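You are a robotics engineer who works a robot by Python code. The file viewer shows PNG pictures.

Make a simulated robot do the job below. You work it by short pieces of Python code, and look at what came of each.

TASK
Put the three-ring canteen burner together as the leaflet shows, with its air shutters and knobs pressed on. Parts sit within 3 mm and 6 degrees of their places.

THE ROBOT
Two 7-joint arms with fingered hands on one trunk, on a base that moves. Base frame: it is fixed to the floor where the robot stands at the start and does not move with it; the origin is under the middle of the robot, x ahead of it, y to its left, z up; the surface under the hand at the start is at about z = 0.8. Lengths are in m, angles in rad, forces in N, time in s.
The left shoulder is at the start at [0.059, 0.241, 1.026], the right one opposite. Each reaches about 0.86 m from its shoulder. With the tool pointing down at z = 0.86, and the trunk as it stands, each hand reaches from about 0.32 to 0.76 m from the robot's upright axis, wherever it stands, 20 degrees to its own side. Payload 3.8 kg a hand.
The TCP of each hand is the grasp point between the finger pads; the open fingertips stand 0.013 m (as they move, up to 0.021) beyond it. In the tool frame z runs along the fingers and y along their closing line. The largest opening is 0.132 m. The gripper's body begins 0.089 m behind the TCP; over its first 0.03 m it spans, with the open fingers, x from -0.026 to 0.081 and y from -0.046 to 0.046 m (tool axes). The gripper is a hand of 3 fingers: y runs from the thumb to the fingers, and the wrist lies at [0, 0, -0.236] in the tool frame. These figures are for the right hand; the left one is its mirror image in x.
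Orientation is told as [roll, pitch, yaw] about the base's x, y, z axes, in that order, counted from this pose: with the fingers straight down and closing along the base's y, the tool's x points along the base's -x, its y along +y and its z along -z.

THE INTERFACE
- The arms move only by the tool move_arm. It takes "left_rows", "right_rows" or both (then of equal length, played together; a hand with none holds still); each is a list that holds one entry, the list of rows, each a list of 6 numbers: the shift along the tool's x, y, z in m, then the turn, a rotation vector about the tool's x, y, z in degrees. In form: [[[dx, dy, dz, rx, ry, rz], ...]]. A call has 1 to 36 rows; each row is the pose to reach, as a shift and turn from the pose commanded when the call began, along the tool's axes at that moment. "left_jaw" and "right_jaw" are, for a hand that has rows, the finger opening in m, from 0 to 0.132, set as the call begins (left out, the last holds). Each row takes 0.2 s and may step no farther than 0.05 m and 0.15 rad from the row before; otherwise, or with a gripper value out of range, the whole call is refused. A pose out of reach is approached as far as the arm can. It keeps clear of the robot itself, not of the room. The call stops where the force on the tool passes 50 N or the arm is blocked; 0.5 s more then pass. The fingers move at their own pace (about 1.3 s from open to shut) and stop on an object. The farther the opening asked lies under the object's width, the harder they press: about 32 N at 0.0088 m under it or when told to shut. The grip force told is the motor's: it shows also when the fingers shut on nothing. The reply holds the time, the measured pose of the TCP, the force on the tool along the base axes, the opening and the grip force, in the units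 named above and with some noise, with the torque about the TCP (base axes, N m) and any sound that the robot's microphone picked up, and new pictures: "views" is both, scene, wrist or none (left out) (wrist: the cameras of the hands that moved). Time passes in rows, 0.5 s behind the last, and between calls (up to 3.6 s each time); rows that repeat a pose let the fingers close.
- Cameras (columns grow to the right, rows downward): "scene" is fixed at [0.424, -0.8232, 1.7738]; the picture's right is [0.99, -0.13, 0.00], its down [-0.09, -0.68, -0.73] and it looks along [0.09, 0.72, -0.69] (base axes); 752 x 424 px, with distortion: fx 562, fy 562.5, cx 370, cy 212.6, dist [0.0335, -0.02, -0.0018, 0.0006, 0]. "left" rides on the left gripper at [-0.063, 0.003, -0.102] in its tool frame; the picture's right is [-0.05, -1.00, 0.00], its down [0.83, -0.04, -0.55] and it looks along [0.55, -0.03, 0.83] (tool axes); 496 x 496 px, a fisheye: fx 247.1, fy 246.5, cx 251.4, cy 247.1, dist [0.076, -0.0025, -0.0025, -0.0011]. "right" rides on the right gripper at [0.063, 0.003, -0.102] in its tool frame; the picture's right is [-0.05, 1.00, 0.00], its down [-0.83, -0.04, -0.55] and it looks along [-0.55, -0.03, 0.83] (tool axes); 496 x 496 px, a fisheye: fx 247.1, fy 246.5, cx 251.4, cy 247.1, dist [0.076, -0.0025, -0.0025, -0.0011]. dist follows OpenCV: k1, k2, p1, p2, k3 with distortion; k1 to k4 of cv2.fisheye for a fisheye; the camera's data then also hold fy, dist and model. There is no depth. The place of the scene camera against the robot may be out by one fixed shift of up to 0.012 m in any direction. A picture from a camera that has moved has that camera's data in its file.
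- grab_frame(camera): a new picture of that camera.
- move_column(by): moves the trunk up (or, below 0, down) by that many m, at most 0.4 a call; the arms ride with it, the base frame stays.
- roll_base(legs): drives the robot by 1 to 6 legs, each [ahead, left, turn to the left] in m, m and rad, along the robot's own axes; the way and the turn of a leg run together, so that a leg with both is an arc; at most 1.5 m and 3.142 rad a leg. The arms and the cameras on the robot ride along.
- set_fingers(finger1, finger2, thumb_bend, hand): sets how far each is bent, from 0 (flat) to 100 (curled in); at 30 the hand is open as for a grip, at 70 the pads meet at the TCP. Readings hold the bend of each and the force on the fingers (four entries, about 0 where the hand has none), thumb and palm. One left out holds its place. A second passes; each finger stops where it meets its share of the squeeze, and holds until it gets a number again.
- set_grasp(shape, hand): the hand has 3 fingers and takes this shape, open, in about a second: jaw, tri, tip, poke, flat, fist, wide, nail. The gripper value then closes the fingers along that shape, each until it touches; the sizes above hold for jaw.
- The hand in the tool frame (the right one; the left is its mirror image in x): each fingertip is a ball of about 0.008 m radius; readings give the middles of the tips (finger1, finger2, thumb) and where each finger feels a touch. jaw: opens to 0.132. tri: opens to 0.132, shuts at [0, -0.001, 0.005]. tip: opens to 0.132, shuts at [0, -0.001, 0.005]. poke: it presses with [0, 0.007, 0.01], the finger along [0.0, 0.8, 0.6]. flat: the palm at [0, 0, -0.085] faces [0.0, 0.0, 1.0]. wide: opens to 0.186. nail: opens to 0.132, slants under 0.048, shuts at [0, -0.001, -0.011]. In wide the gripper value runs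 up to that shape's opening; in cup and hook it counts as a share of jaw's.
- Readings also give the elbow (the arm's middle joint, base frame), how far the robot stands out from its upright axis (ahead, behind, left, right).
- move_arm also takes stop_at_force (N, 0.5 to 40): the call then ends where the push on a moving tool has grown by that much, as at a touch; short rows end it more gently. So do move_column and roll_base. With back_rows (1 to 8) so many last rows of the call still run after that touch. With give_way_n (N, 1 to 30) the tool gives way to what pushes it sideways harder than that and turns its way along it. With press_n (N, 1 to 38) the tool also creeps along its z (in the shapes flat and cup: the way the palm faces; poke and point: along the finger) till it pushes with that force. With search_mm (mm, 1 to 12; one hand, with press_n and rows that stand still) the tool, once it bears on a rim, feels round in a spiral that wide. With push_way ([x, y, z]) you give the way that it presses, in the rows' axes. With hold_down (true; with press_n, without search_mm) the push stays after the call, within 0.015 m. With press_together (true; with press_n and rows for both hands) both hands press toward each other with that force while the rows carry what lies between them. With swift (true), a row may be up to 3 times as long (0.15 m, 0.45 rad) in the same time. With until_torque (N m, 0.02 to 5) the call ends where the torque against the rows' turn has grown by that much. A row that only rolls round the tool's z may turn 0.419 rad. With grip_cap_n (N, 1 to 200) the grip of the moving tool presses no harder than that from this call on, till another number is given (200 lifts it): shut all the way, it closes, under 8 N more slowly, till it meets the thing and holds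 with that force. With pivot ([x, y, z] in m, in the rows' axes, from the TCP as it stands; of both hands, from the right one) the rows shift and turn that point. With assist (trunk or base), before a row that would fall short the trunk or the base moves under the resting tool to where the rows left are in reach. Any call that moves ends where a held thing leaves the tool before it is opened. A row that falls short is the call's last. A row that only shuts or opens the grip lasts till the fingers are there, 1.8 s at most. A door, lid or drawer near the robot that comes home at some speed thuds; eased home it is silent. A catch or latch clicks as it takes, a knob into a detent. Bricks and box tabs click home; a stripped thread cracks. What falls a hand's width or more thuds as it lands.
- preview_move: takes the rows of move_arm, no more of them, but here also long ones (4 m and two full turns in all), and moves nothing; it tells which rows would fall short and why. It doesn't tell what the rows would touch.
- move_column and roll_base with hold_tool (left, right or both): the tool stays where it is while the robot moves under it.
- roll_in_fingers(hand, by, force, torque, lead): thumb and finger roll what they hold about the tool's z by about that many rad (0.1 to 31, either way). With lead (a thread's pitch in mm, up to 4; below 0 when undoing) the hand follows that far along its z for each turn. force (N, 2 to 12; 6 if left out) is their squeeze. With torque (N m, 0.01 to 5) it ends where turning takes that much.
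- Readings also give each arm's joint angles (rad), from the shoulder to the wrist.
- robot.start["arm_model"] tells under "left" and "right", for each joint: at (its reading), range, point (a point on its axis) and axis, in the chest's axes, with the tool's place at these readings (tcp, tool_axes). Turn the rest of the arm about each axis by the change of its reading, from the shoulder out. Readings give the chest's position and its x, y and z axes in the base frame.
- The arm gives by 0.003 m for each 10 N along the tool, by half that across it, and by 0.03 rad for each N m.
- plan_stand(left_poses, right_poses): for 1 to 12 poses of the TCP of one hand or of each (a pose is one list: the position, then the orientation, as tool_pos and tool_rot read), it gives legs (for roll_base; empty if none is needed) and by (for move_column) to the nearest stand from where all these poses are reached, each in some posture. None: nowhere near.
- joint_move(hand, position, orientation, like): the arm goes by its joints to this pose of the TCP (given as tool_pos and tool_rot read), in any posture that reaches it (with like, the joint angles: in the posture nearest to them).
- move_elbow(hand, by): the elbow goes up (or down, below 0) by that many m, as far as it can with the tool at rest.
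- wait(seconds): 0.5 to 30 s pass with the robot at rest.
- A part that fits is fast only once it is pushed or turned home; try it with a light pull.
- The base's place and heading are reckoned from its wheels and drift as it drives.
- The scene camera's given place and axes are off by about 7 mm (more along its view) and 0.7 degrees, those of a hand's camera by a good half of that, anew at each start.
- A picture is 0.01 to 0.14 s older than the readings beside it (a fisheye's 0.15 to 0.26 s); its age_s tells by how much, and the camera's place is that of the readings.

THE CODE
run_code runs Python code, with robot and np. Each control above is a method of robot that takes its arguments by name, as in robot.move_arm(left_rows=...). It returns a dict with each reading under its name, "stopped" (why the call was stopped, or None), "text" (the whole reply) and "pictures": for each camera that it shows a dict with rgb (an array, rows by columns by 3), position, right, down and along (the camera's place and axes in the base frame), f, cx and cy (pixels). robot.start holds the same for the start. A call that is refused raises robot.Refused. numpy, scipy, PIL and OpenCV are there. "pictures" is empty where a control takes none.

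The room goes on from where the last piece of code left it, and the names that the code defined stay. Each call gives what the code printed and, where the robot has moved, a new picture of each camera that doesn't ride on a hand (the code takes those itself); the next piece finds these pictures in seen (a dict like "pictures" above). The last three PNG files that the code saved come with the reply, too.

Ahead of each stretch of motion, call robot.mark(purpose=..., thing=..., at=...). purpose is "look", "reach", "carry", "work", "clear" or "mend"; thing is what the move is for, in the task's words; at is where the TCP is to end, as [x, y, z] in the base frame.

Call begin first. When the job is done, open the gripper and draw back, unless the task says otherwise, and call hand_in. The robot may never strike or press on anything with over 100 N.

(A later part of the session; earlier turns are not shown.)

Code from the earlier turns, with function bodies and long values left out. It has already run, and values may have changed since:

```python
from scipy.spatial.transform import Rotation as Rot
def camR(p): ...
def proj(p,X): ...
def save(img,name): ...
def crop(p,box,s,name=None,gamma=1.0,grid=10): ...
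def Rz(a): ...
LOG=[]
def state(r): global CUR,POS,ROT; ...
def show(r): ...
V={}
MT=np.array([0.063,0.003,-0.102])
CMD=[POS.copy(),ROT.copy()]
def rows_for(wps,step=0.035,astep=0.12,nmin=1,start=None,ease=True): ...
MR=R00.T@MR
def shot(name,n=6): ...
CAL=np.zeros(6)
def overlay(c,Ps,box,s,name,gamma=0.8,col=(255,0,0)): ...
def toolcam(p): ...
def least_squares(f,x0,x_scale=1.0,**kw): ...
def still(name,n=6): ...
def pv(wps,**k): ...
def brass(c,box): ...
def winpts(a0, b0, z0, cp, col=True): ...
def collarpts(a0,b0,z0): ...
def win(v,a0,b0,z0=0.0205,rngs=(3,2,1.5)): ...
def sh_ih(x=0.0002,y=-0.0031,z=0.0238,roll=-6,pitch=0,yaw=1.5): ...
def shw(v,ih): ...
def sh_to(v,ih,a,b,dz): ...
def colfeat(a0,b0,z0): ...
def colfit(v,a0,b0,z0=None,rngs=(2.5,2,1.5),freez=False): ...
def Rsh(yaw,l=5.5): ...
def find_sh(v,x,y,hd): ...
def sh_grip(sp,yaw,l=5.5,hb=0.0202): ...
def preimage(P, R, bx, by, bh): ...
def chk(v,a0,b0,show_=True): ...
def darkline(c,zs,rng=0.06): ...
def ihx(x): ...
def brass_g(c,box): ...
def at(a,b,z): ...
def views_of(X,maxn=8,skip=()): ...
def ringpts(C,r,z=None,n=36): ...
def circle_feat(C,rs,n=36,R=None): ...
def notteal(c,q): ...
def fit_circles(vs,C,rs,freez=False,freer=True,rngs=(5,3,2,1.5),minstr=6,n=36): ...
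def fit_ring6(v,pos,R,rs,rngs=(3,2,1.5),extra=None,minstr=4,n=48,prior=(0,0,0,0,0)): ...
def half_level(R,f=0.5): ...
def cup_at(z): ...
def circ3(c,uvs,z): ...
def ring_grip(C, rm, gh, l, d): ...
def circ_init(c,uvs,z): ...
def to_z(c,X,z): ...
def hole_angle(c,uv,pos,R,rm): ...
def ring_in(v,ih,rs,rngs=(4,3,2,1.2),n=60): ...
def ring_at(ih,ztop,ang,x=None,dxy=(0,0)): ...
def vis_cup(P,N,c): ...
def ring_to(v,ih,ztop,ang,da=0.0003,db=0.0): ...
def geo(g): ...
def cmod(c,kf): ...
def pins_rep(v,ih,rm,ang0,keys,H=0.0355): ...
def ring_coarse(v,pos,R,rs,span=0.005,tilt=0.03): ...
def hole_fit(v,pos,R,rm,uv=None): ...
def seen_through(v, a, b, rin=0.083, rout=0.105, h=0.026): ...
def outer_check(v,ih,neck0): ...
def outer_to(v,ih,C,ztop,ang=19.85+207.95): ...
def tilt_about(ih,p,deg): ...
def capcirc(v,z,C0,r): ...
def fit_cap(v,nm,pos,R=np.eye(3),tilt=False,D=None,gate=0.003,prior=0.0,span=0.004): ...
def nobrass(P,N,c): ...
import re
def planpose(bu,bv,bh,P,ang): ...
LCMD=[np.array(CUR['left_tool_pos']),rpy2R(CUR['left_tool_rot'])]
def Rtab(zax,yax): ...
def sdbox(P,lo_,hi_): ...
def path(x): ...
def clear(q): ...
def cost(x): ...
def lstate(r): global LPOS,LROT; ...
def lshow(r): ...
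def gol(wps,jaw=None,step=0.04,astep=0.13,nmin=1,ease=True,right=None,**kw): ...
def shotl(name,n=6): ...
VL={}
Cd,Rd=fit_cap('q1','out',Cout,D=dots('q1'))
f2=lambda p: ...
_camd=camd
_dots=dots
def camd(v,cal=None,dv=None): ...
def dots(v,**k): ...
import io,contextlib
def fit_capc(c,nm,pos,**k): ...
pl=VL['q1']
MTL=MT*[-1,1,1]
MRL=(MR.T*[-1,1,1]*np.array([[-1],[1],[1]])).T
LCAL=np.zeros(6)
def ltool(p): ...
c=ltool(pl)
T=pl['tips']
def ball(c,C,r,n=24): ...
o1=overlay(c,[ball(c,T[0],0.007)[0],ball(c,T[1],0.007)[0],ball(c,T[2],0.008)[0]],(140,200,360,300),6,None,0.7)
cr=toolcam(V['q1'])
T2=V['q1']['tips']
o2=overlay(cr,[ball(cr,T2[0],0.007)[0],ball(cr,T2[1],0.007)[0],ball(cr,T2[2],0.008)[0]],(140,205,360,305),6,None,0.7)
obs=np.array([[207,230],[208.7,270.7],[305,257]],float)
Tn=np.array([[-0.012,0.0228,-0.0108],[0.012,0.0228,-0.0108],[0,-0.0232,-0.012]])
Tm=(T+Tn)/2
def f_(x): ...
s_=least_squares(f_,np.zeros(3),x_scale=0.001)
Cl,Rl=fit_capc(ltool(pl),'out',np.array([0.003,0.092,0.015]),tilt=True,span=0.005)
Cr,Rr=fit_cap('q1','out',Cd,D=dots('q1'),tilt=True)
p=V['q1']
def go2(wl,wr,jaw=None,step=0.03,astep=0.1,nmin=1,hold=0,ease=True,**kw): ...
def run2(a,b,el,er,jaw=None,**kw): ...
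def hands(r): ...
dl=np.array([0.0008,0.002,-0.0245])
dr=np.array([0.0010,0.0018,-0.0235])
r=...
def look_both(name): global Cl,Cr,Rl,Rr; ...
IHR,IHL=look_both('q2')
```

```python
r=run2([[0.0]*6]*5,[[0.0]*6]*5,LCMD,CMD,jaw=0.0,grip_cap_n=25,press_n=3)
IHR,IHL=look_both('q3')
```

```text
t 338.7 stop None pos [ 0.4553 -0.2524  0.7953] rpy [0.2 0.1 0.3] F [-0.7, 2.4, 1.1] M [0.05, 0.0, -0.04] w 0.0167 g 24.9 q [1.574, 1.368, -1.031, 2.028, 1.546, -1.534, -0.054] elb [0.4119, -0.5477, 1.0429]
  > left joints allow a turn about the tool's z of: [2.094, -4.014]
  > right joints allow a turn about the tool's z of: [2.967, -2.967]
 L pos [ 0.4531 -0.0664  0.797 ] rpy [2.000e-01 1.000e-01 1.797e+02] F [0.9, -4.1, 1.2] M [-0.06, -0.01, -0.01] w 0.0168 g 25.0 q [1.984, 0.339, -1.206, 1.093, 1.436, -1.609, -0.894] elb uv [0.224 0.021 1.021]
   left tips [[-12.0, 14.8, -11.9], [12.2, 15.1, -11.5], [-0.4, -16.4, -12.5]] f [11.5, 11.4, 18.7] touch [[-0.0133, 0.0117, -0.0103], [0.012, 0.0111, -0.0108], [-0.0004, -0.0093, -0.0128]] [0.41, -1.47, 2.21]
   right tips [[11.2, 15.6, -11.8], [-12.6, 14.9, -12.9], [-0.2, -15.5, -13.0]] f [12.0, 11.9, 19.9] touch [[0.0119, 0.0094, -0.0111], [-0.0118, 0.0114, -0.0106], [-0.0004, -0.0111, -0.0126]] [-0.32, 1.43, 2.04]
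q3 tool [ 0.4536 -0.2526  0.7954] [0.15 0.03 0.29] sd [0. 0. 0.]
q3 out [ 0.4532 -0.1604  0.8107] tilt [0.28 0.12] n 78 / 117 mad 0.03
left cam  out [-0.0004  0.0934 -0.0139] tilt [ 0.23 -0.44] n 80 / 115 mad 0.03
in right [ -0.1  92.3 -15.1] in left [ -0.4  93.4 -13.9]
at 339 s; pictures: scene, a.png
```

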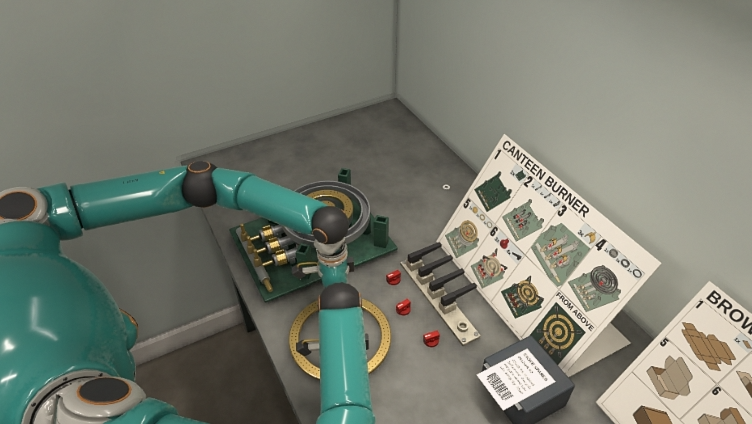

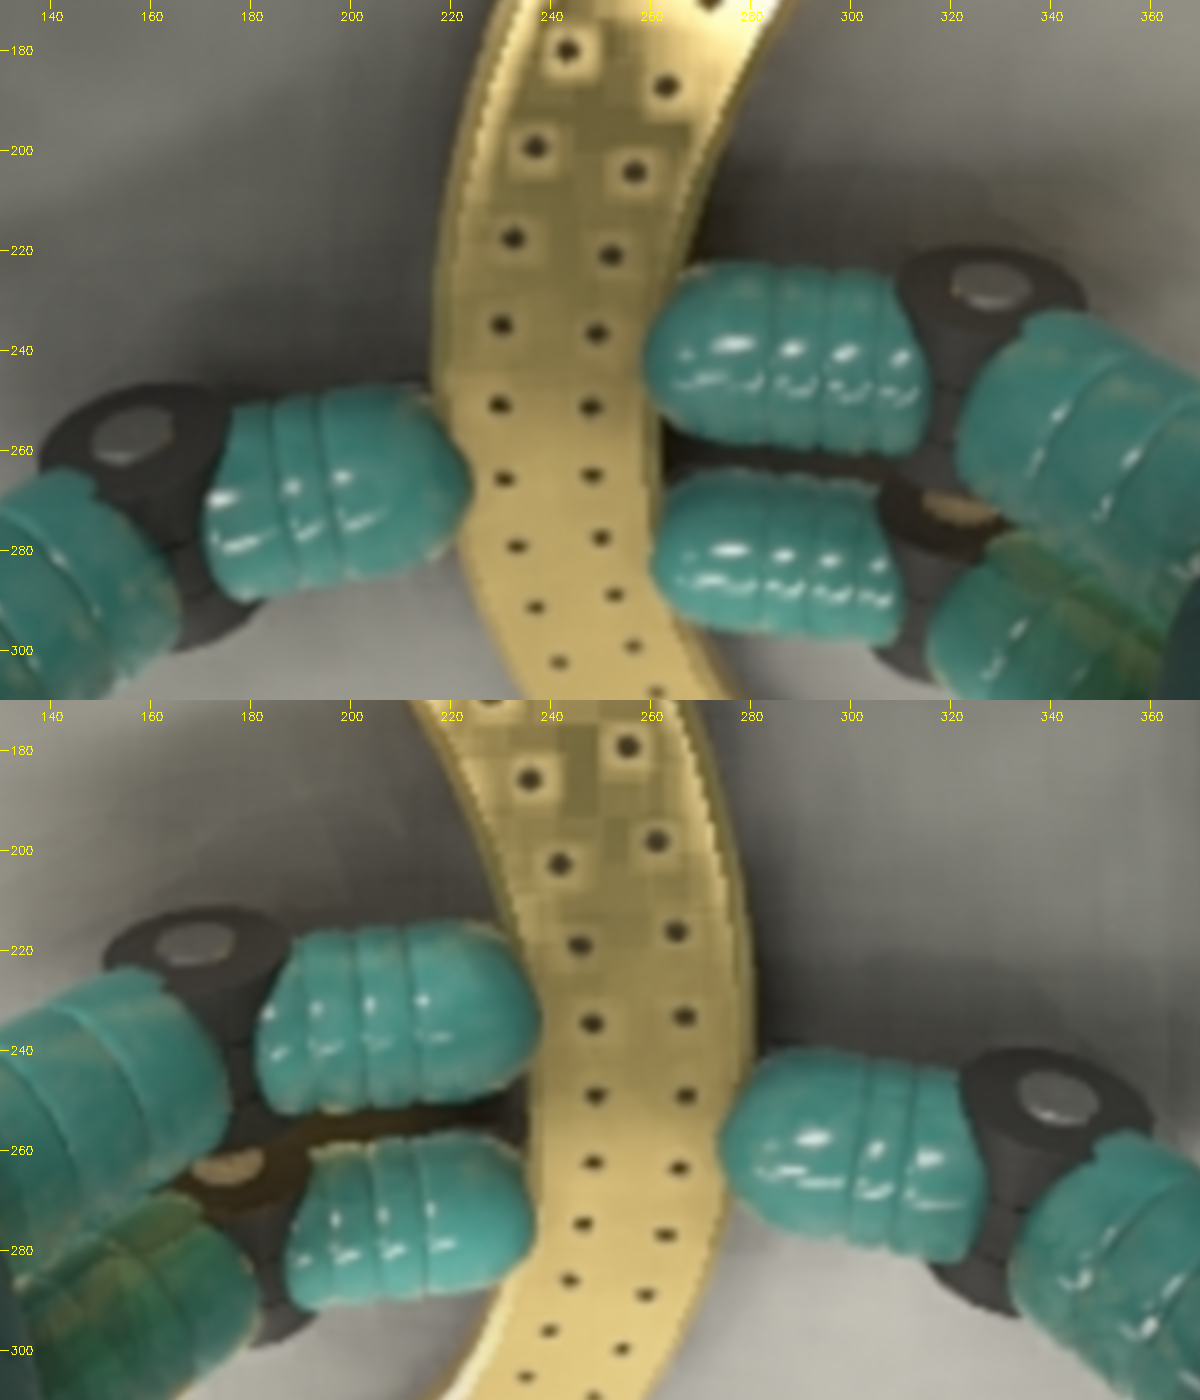

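```python
def rigid(wps,step=0.025,astep=0.05,nmin=1,hold=0,ease=True,preview=False,**kw):
    # wps: list of (shift of the cap's middle, turn in deg) from now
    M=(CMD[0]+LCMD[0])/2
    rows=rows_for([(M+np.array(d),Rz(np.radians(a))) for d,a in wps],step,astep,nmin,start=[M,np.eye(3)],ease=ease); rows+=[rows[-1]]*hold
    out=[]
    for (p0,R0) in (LCMD,CMD):
        o=[]
        for rw in rows:
            Q_=Rot.from_rotvec(np.radians(rw[3:])).as_matrix(); p_=M+rw[:3]+Q_@(p0-M); R_=Q_@R0
            o.append(list(map(float,np.r_[R0.T@(p_-p0),np.degrees(Rot.from_matrix(R0.T@R_).as_rotvec())])))
        out.append((o,(p_,R_)))
    if preview:
        t=robot.preview_move(left_rows=[out[0][0]],right_rows=[out[1][0]])['text'].split('\n')[0]; print(len(rows),t); return 'every row' in t
    return run2(out[0][0],out[1][0],out[0][1],out[1][1],**kw)
robot.mark(purpose='carry',thing='outer brass cap',at=[0.469,0.037,0.885])
r=rigid([([0,0,0.018],0)],nmin=4,hold=3)
IHR,IHL=look_both('q4')
```

```text
t 340.2 stop None pos [ 0.4554 -0.2535  0.812 ] rpy [-0.2  0.1  0.3] F [0.6, 2.6, -5.0] M [-0.04, -0.01, -0.01] w 0.0151 g 25.0 q [1.6, 1.374, -1.012, 2.028, 1.58, -1.569, -0.054] elb [0.411, -0.5468, 1.0486]
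  > left joints allow a turn about the tool's z of: [2.094, -3.84]
  > right joints allow a turn about the tool's z of: [2.967, -2.967]
 L pos [ 0.4545 -0.0653  0.8101] rpy [-1.000e-01 -1.000e-01  1.798e+02] F [-0.1, -2.3, -4.3] M [0.07, -0.02, -0.03] w 0.0145 g 25.2 q [2.004, 0.344, -1.192, 1.094, 1.447, -1.637, -0.892] elb uv [0.224 0.02  1.029]
   left tips [[-12.1, 16.3, -10.6], [12.5, 15.7, -10.5], [0.2, -15.0, -13.3]] f [10.1, 10.6, 18.7] touch [[-0.0137, 0.0113, -0.0114], [0.0124, 0.0101, -0.0116], [-0.0011, -0.01, -0.0104]] [-0.2, -2.83, -4.17]
   right tips [[12.7, 15.2, -11.1], [-11.6, 15.9, -11.5], [-0.2, -15.5, -13.0]] f [10.7, 10.6, 18.3] touch [[0.0122, 0.0103, -0.0107], [-0.0114, 0.0108, -0.0107], [-0.0004, -0.01, -0.012]] [0.07, 2.71, -4.11]
q4 tool [ 0.4541 -0.2531  0.8112] [-0.15  0.16  0.25] sd [0. 0. 0.]
q4 out [ 0.4535 -0.1605  0.8241] tilt [0.49 0.99] n 77 / 110 mad 0.026
left cam  out [-0.0003  0.0937 -0.0138] tilt [0.23 0.46] n 78 / 115 mad 0.039
in right [  0.3  92.6 -13.1] in left [ -0.3  93.7 -13.8]
at 340 s; pictures: scene, a.png
```

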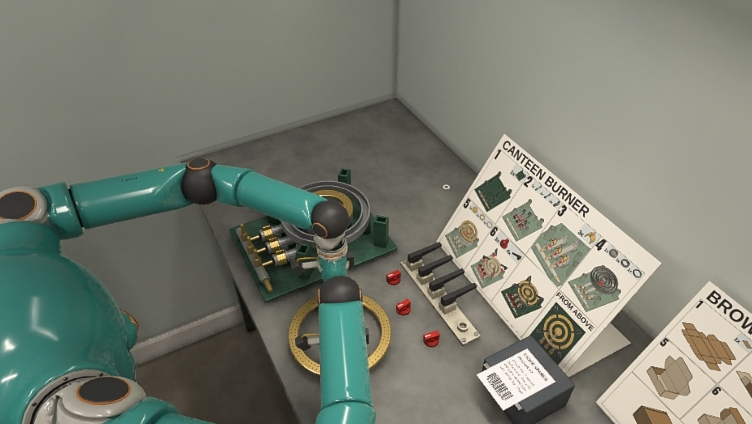

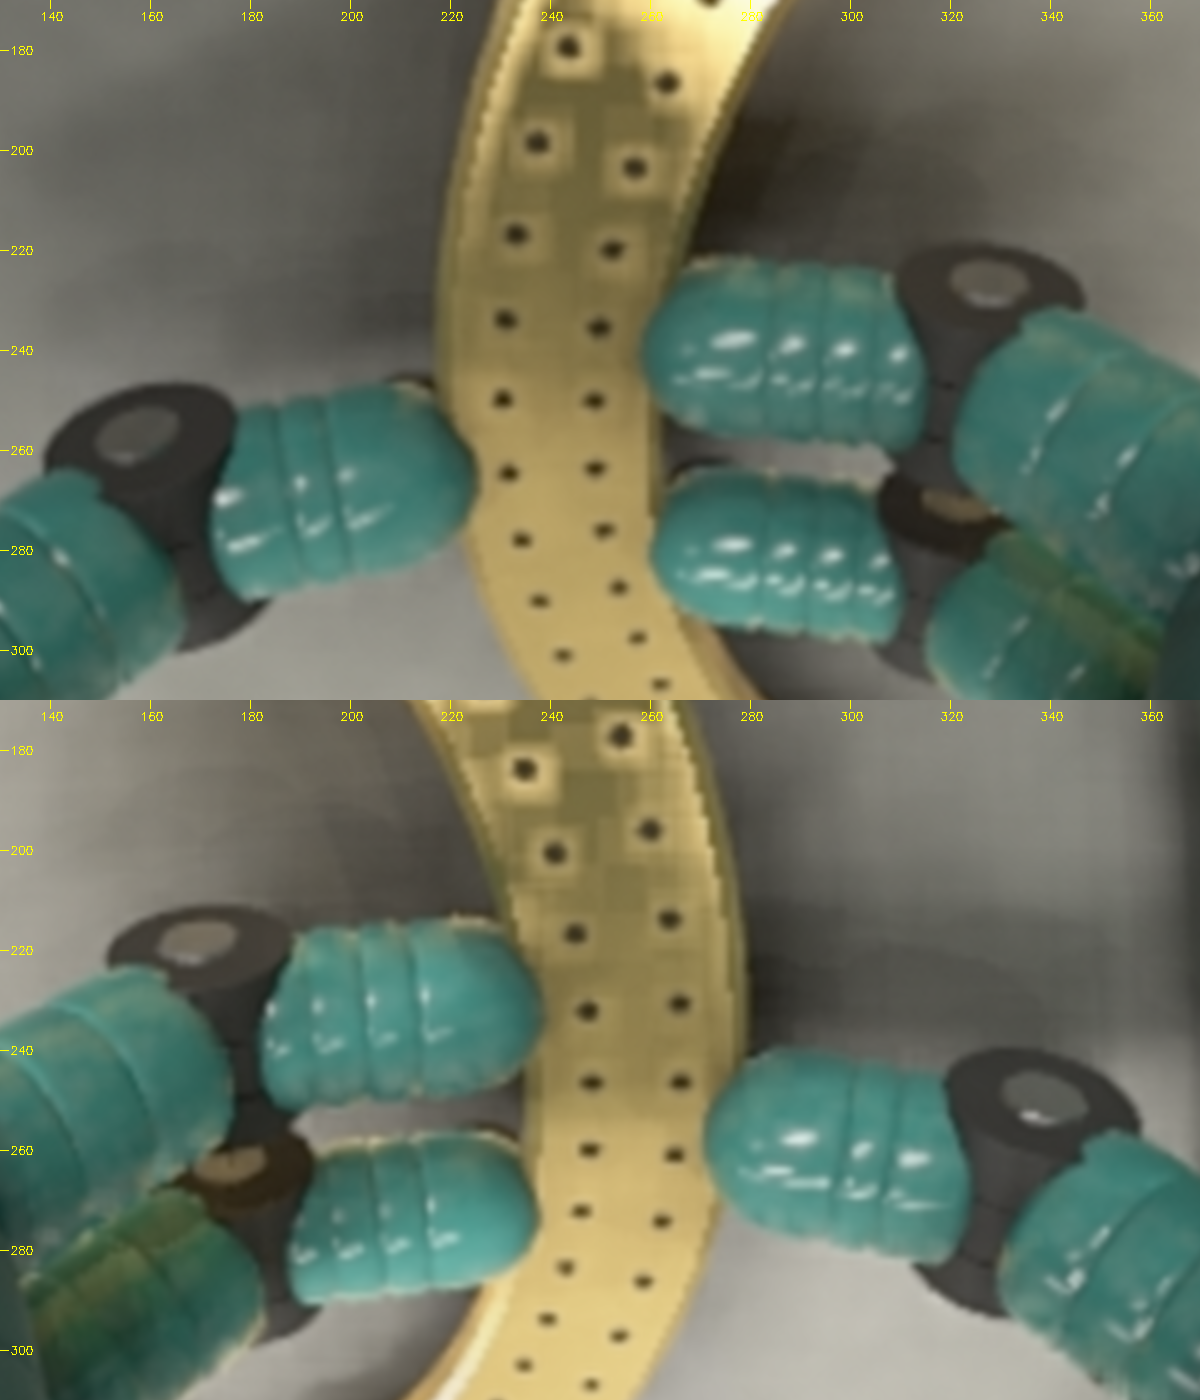

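```python
r=robot.wait(seconds=1.5); state(r); lstate(r); hands(r); print(r['left_width'],r['right_width'])
IHR,IHL=look_both('q5')
CB=np.array([0.4495,0.129,0.891]); T_=CB+[0,0,0.0072+0.016]-Cr; print(T_)
wc=[([0,0.002,0.05],0),([0,0.012,0.094],1),([T_[0],0.10,T_[2]+0.02],4),([T_[0],T_[1]-0.04,T_[2]+0.018],10),([T_[0],T_[1]-0.002,T_[2]+0.007],12),(T_,12)]
rigid(wc,step=0.02,preview=True)
```

```text
left tips [[-12.1, 16.3, -10.6], [12.5, 15.7, -10.5], [0.0, -16.0, -12.8]] f [10.7, 10.9, 19.0] touch [[-0.0133, 0.0102, -0.0105], [0.0116, 0.0106, -0.0111], [-0.0013, -0.0102, -0.0094]] [-0.36, -2.67, -4.21]
   right tips [[12.7, 15.2, -11.1], [-11.6, 14.7, -11.2], [-0.2, -15.5, -13.0]] f [10.9, 10.7, 18.2] touch [[0.0113, 0.0108, -0.0114], [-0.0118, 0.0104, -0.0117], [-0.0015, -0.01, -0.0113]] [0.33, 2.7, -4.08]
0.0145 0.0151
q5 tool [ 0.4543 -0.2529  0.8116] [-0.14  0.15  0.24] sd [0. 0. 0.]
q5 out [ 0.4539 -0.1603  0.8247] tilt [0.35 0.86] n 77 / 109 mad 0.033
left cam  out [-0.0006  0.0936 -0.0135] tilt [0.28 0.34] n 79 / 117 mad 0.041
in right [  0.   92.6 -13.3] in left [ -0.6  93.6 -13.5]
[-0.00436789  0.2892829   0.08950665]
22 every row is in reach
at 342 s; pictures: scene, a.png
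```

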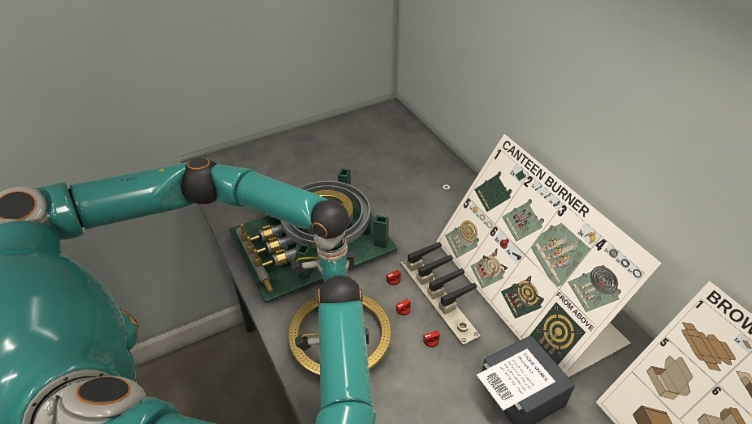

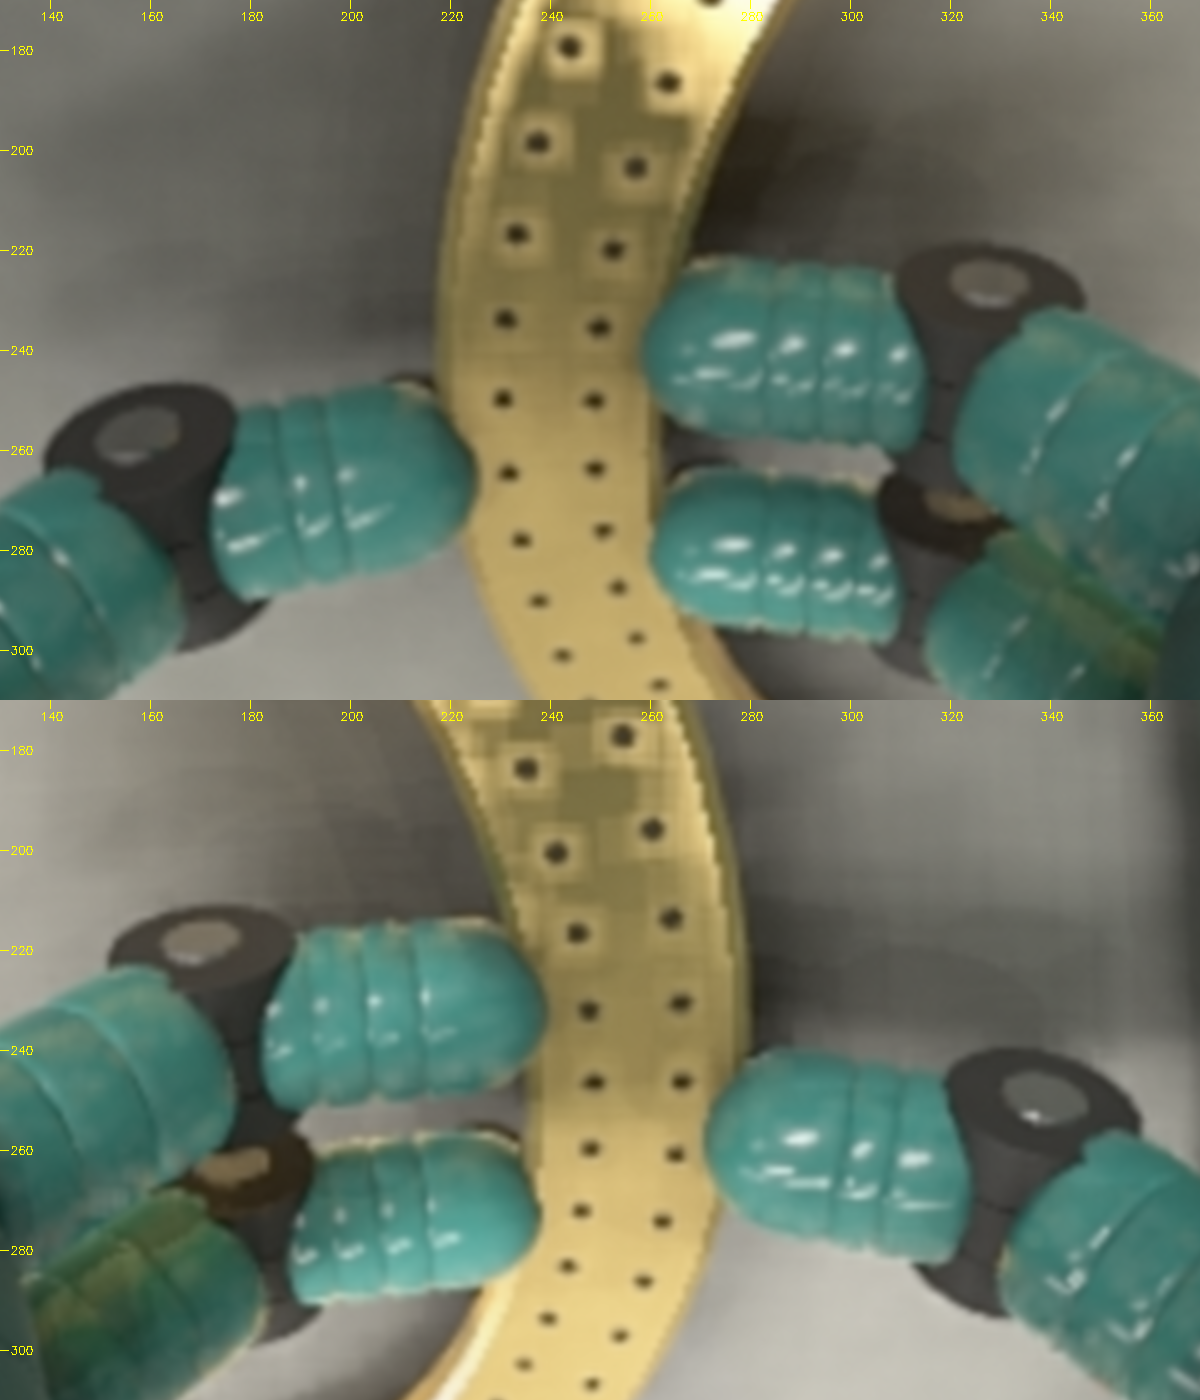

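```python
r=rigid(wc,step=0.017,hold=2)
IHR,IHL=look_both('q6')
p=V['q6']; D=dots('q6')
Cm_,_=fit_cap('q6','mid',CB+[0,0,0.0072],D=D,tilt=True,span=0.007); Cs,_=fit_cap('q6','disc',Cm_,D=D,span=0.003)
print('cap - mid cap',((Cr-Cm_)*1000).round(1))
save(np.hstack([f2(p),f2(VL['q6'])]),'b.png')
```

```text
t 347.7 stop None pos [0.4701 0.0403 0.9022] rpy [-0.2  0.1 12. ] F [-0.4, 4.2, -3.8] M [-0.08, -0.02, 0.0] w 0.014 g 25.2 q [2.098, 0.464, -1.134, 0.909, 1.504, -1.749, -0.396] elb [0.3871, -0.2402, 1.0871]
  > left joints allow a turn about the tool's z of: [1.571, -4.189]
  > right joints allow a turn about the tool's z of: [3.316, -2.618]
 L pos [0.4304 0.2222 0.9022] rpy [   0.3    0.  -168. ] F [1.3, -3.2, -3.7] M [0.04, 0.01, -0.01] w 0.0135 g 24.8 q [1.983, 0.775, -1.051, 0.908, 1.45, -1.778, -1.283] elb uv [0.202 0.156 1.083]
   left tips [[-12.4, 13.9, -10.0], [12.0, 15.4, -11.5], [-0.7, -15.9, -11.6]] f [11.6, 11.8, 22.4] touch [[-0.0131, 0.0104, -0.0086], [0.0119, 0.0102, -0.0088], [-0.0008, -0.0105, -0.0091]] [0.5, -3.43, -3.98]
   right tips [[12.7, 15.2, -11.1], [-11.6, 14.7, -11.2], [0.1, -16.6, -12.3]] f [12.3, 12.0, 19.2] touch [[0.0121, 0.0102, -0.0094], [-0.0133, 0.0106, -0.0089], [-0.0016, -0.012, -0.008]] [-0.66, 3.42, -4.27]
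q6 tool [0.4694 0.0398 0.9009] [-0.2   0.12 11.91] sd [0. 0. 0.]
q6 out [0.4491 0.1298 0.9127] tilt [0.42 0.44] n 80 / 105 mad 0.029
left cam  out [-0.      0.093  -0.0107] tilt [ 0.11 -0.7 ] n 73 / 90 mad 0.033
in right [  1.4  92.2 -12.1] in left [ -0.   93.  -10.7]
q6 mid [0.4505 0.1288 0.8976] tilt [0.37 0.38] n 45 / 49 mad 0.035
q6 disc [0.4497 0.13   0.897 ] tilt [0. 0.] n 24 / 24 mad 0.051
cap - mid cap [-1.5  1.  15.1]
at 348 s; pictures: scene, a.png, b.png
```

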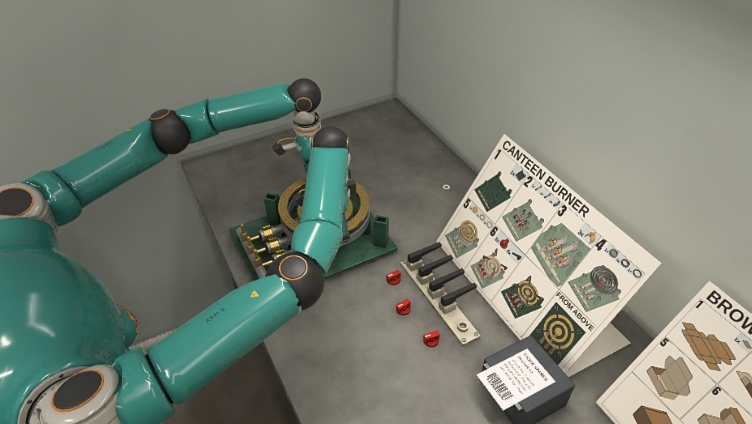

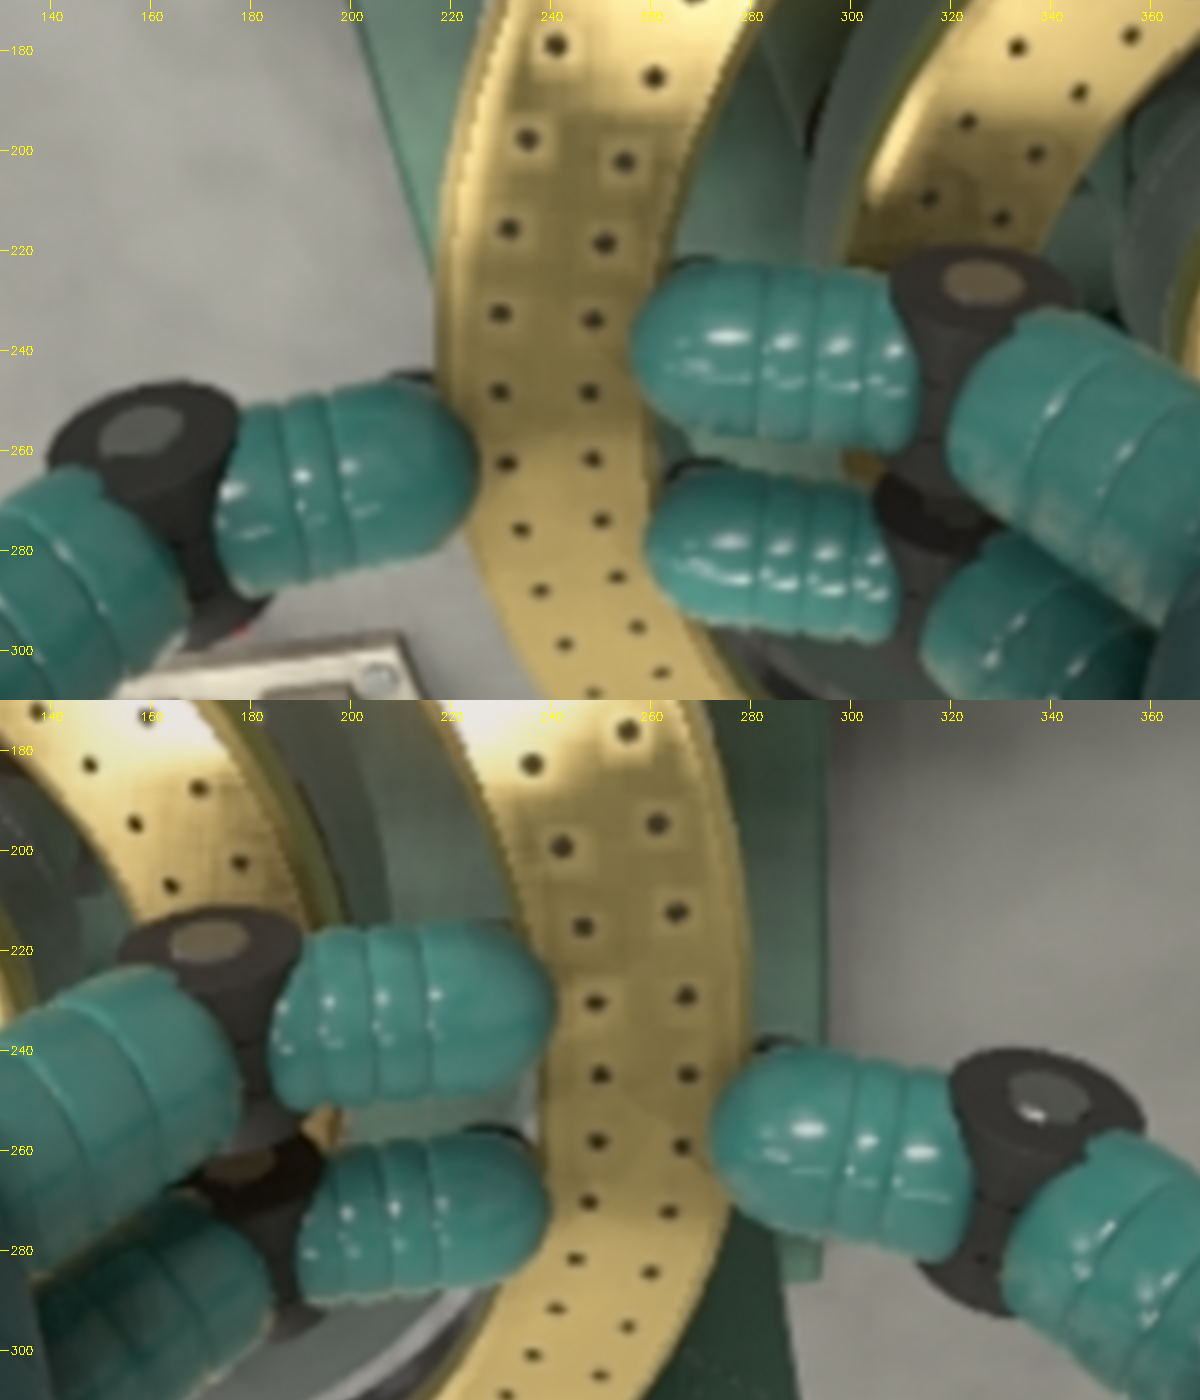

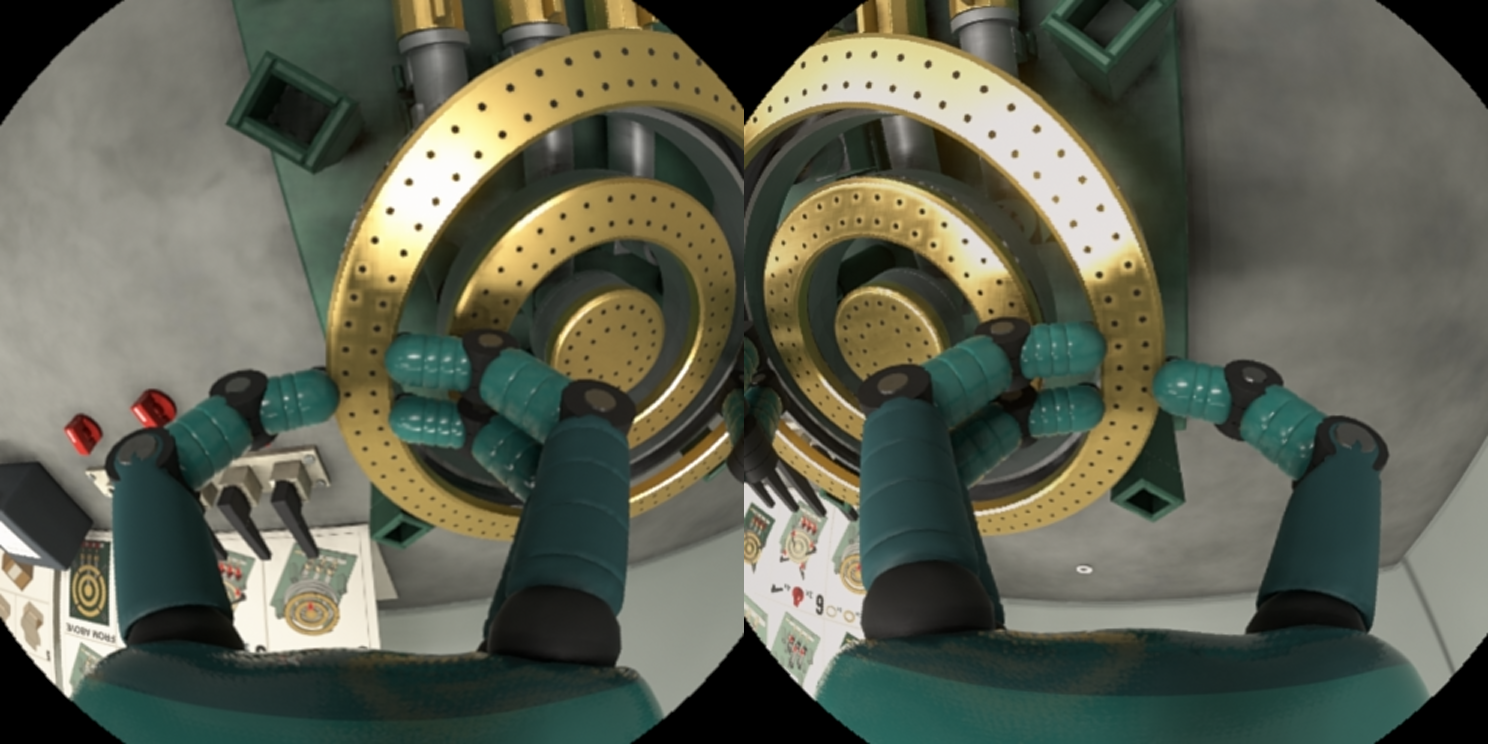

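```python
r=rigid([([0.0010,-0.0004,-0.006],0),([0.0010,-0.0004,-0.0165],0)],step=0.003,ease=False,stop_at_force=3.5)
r=robot.wait(seconds=0.5); state(r); lstate(r); hands(r)
IHR,IHL=look_both('q7')
p=V['q7']; D=dots('q7')
Cm_,_=fit_cap('q7','mid',Cm_,D=D,tilt=True,span=0.003); Cs,_=fit_cap('q7','disc',Cm_,D=D,span=0.003)
print('cap - mid cap',((Cr-Cm_)*1000).round(1))
save(np.hstack([f2(p),f2(VL['q7'])]),'b.png')
```

```text
t 349.5 stop stopped in row 6 (right hand): the force on the tool changed by as much as was asked; the commanded pose now lies on the row's line, as far along as the tool got pos [0.4716 0.0399 0.8896] rpy [-0.1  0.1 12. ] F [-0.8, 2.4, -3.4] M [-0.07, -0.04, 0.06] w 0.014 g 24.4 q [2.079, 0.461, -1.134, 0.913, 1.491, -1.733, -0.398] elb [0.3839, -0.241, 1.079]
  > left joints allow a turn about the tool's z of: [1.571, -4.363]
  > right joints allow a turn about the tool's z of: [3.316, -2.618]
  > stopped in row 6 (right hand): the force on the tool changed by as much as was asked; the commanded pose now lies on the row's line, as far along as the tool got
 L pos [0.4306 0.2203 0.8908] rpy [   0.3    0.  -167.9] F [0.7, -2.2, -3.8] M [0.09, 0.01, 0.0] w 0.0135 g 25.0 q [1.962, 0.771, -1.047, 0.916, 1.442, -1.763, -1.278] elb uv [0.202 0.156 1.074]
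   left tips [[-12.4, 13.9, -10.0], [12.0, 15.4, -11.5], [-0.7, -15.9, -11.6]] f [12.1, 12.0, 22.5] touch [[-0.0128, 0.0098, -0.0087], [0.0123, 0.0107, -0.0082], [-0.0008, -0.0108, -0.0093]] None
   right tips [[12.7, 15.2, -11.1], [-11.6, 14.7, -11.2], [0.1, -16.6, -12.3]] f [12.3, 13.3, 20.0] touch [[0.0119, 0.0102, -0.0085], [-0.0128, 0.0114, -0.0086], [-0.0011, -0.012, -0.0088]] None
   left tips [[-12.4, 13.9, -10.0], [12.0, 15.4, -11.5], [-0.7, -15.9, -11.6]] f [12.3, 12.5, 22.5] touch [[-0.0125, 0.0102, -0.0099], [0.0118, 0.0097, -0.0095], [-0.0013, -0.0107, -0.0088]] [0.95, -3.03, -3.78]
   right tips [[12.7, 15.2, -11.1], [-11.6, 14.7, -11.2], [0.1, -16.6, -12.3]] f [12.4, 13.4, 19.8] touch [[0.0117, 0.0099, -0.009], [-0.0132, 0.0127, -0.0092], [-0.0013, -0.0114, -0.009]] [-0.81, 3.46, -3.64]
q7 tool [0.4702 0.0382 0.8898] [-0.05  0.2  11.93] sd [0. 0. 0.]
q7 out [0.4499 0.1282 0.9017] tilt [0.49 0.39] n 80 / 103 mad 0.04
left cam  out [ 0.0001  0.093  -0.011 ] tilt [ 0.17 -0.51] n 79 / 103 mad 0.038
in right [  1.3  92.2 -12. ] in left [  0.1  93.  -11. ]
q7 mid [0.4506 0.128  0.8986] tilt [0.46 0.29] n 39 / 42 mad 0.029
q7 disc [0.4498 0.1293 0.8979] tilt [ 0. -0.] n 21 / 21 mad 0.05
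cap - mid cap [-0.7  0.2  3.2]
at 350 s; pictures: scene, a.png, b.png
```

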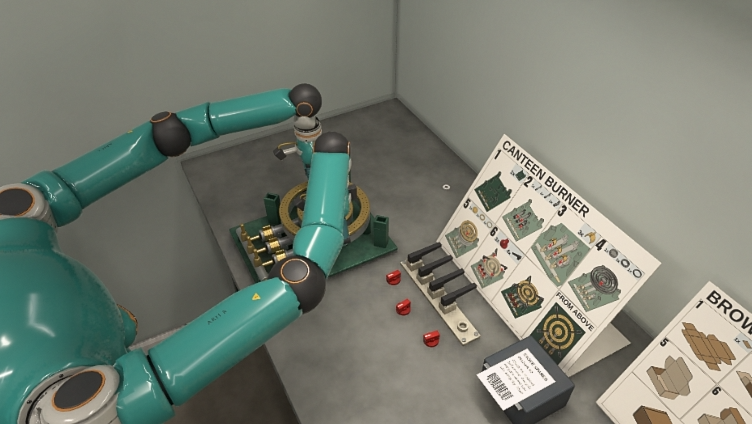

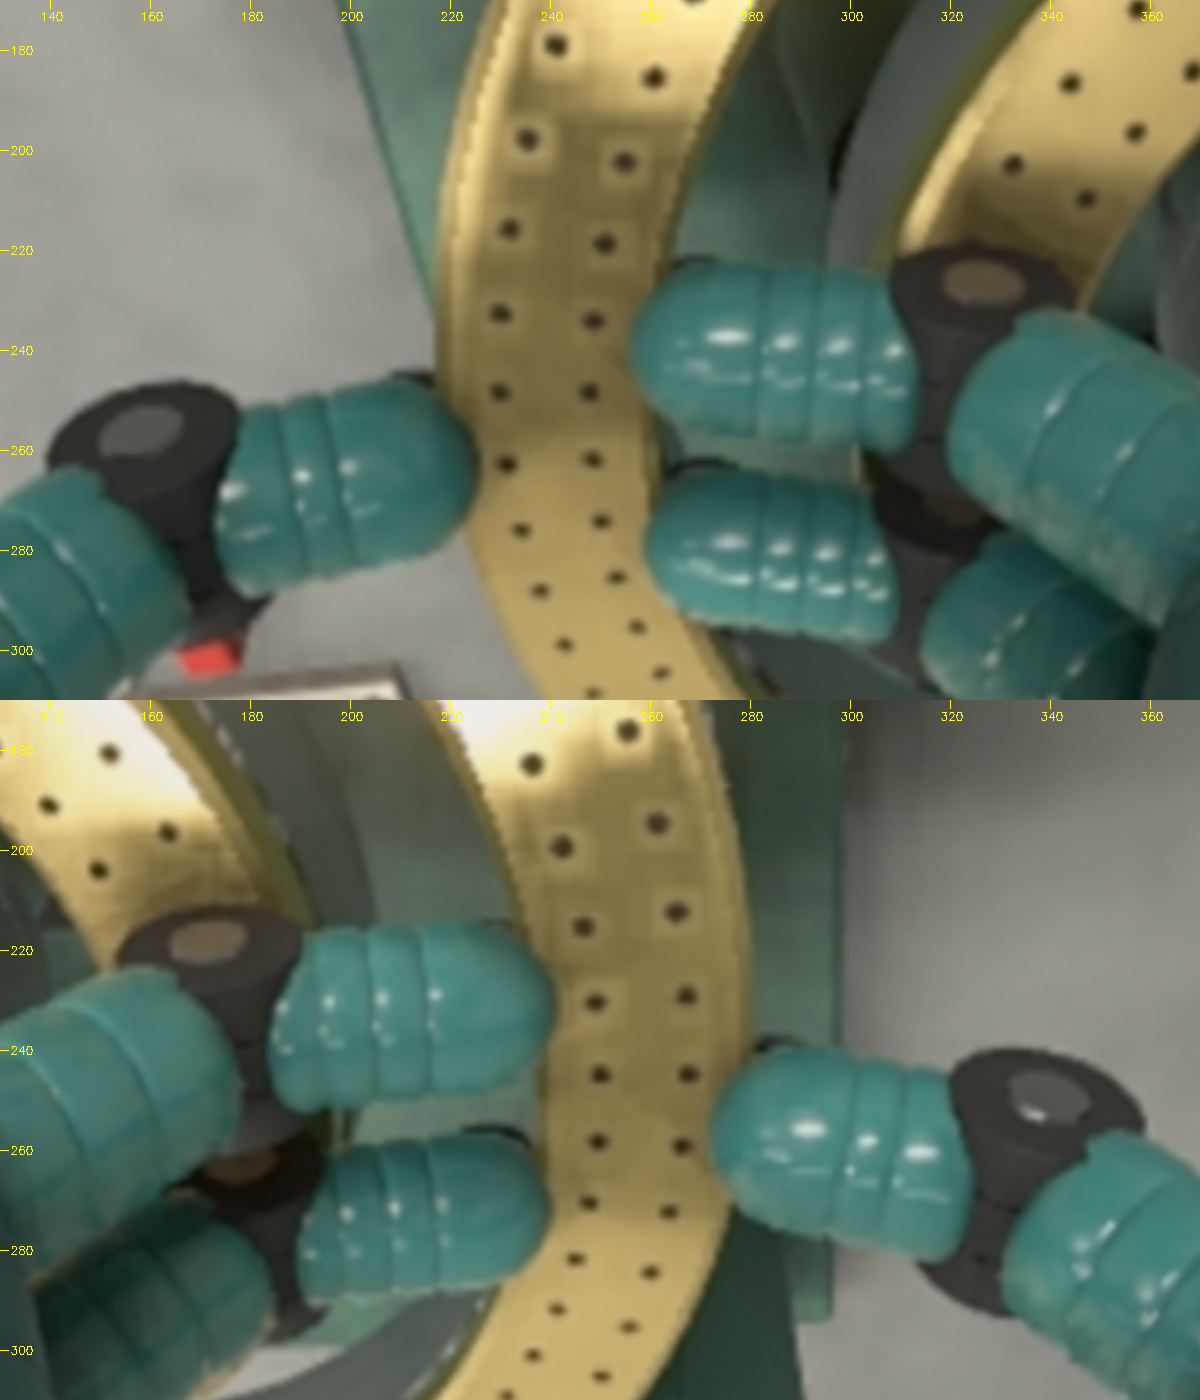

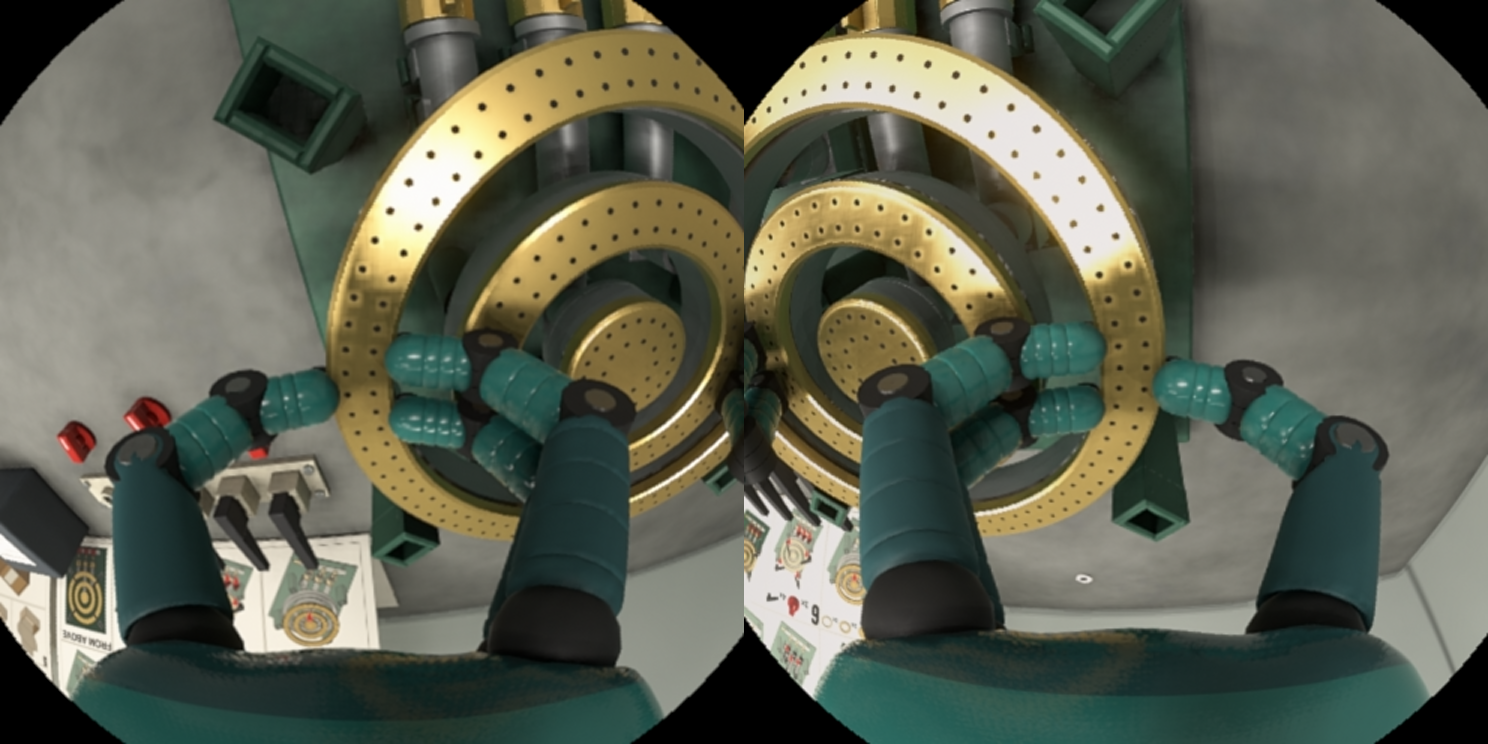

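```python
r=rigid([([0,0.0002,-0.0022],0)],nmin=2,ease=False,hold=1)
p=shot('q8'); D=dots('q8'); Cr,Rr=fit_cap('q8','out',Cr,D=D,tilt=True,span=0.003); Cm_,_=fit_cap('q8','mid',Cm_,D=D,tilt=True,span=0.003); print('cap - mid cap',((Cr-Cm_)*1000).round(1))
```

```text
t 350.9 stop None pos [0.4719 0.0396 0.8893] rpy [-0.1  0.  12.1] F [-1.8, 1.7, -1.6] M [0.01, -0.04, 0.05] w 0.014 g 24.6 q [2.077, 0.463, -1.134, 0.915, 1.491, -1.733, -0.4] elb [0.3886, -0.2451, 1.0818]
  > left joints allow a turn about the tool's z of: [1.571, -4.363]
  > right joints allow a turn about the tool's z of: [3.316, -2.618]
 L pos [0.4303 0.2198 0.8906] rpy [   0.4    0.  -167.9] F [1.7, -3.5, -1.9] M [0.01, 0.05, 0.04] w 0.0136 g 25.4 q [1.958, 0.775, -1.045, 0.922, 1.443, -1.761, -1.276] elb uv [0.203 0.157 1.072]
   left tips [[-12.4, 13.9, -10.0], [12.0, 15.4, -11.5], [-0.7, -15.9, -11.6]] f [13.4, 14.0, 22.1] touch [[-0.0133, 0.0112, -0.0096], [0.011, 0.012, -0.0075], [-0.0012, -0.011, -0.0095]] None
   right tips [[12.7, 15.2, -11.1], [-11.6, 14.7, -11.2], [0.1, -16.6, -12.3]] f [13.3, 15.9, 20.1] touch [[0.0119, 0.0109, -0.0086], [-0.0121, 0.0138, -0.0089], [-0.0013, -0.0105, -0.0085]] None
q8 tool [0.4695 0.0392 0.8896] [-0.14  0.11 12.04] sd [0. 0. 0.]
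q8 out [0.4487 0.1291 0.9014] tilt [0.32 0.42] n 80 / 103 mad 0.043
q8 mid [0.4496 0.1291 0.8982] tilt [0.38 0.32] n 38 / 41 mad 0.03
cap - mid cap [-0.9  0.   3.1]
at 351 s; pictures: scene
```

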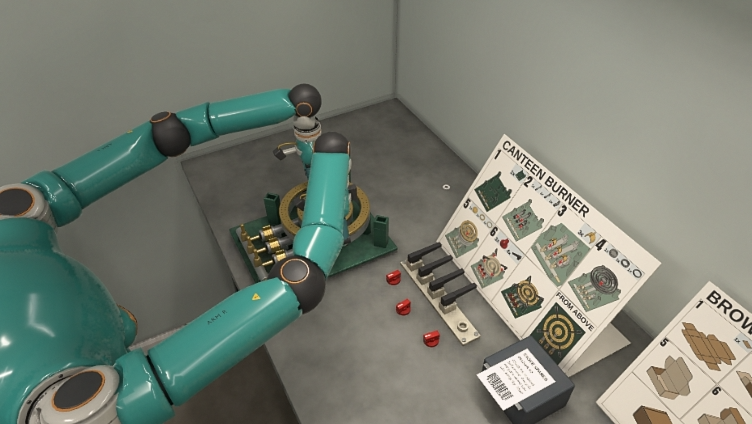

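```python
robot.mark(purpose='clear',thing='outer brass cap',at=list(CMD[0]+[0,0,0.045]))
zs=[0.0004,0.0015,0.0035,0.008,0.018,0.032,0.045]
def uprows(C): return [list(map(float,np.r_[C[1].T@[0,0,z],0,0,0])) for z in zs]
r=run2(uprows(LCMD),uprows(CMD),(LCMD[0]+[0,0,zs[-1]],LCMD[1]),(CMD[0]+[0,0,zs[-1]],CMD[1]),jaw=0.025,grip_cap_n=200)
p=still('q9'); D=dots('q9'); Cr,Rr=fit_cap('q9','out',Cm_,D=D,tilt=True,span=0.004); Cm_,_=fit_cap('q9','mid',Cm_,D=D,tilt=True,span=0.003); Cs,_=fit_cap('q9','disc',Cm_,D=D,span=0.003); print('cap - mid cap',((Cr-Cm_)*1000).round(1),'disc - mid',((Cs-Cm_)*1000).round(1))
save(np.hstack([f2(p),f2(shotl('q9'))]),'b.png')
```

```text
t 354.0 stop None pos [0.4729 0.0383 0.9357] rpy [-0.1  0.1 12. ] F [1.1, 0.0, 0.8] M [-0.01, 0.01, -0.01] w 0.025 g 0.1 q [2.147, 0.457, -1.101, 0.862, 1.504, -1.803, -0.422] elb [0.3813, -0.2386, 1.1049]
  > left joints allow a turn about the tool's z of: [1.571, -4.363]
  > right joints allow a turn about the tool's z of: [3.316, -2.443]
 L pos [0.4278 0.2215 0.9341] rpy [   0.4    0.  -167.9] F [-0.2, 1.0, -0.5] M [0.03, 0.0, 0.02] w 0.0257 g 0.0 q [2.032, 0.77, -1.026, 0.871, 1.447, -1.834, -1.3] elb uv [0.203 0.147 1.093]
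   left tips [[-11.0, 20.7, -10.7], [11.6, 21.1, -11.1], [0.1, -19.9, -12.1]] f [0.0, 0.1, 0.0] touch - None
   right tips [[11.0, 20.0, -11.5], [-11.5, 20.3, -11.1], [-0.5, -21.2, -11.5]] f [0.1, 0.0, 0.0] touch - None
F [0.0, 0.6, 0.1] M [0.01, 0.02, -0.01] w 0.025 g 0.1
q9 tool [0.47   0.0387 0.9337] [-0.06  0.13 12.01] sd [0. 0. 0.]
q9 out [0.4494 0.1293 0.8977] tilt [0.51 0.09] n 101 / 110 mad 0.04
q9 mid [0.45   0.1295 0.8976] tilt [0.56 0.08] n 56 / 59 mad 0.029
q9 disc [0.449  0.1302 0.8975] tilt [0. 0.] n 30 / 30 mad 0.048
cap - mid cap [-0.5 -0.2  0.2] disc - mid [-1.   0.7 -0.1]
at 354 s; pictures: scene, b.png
```

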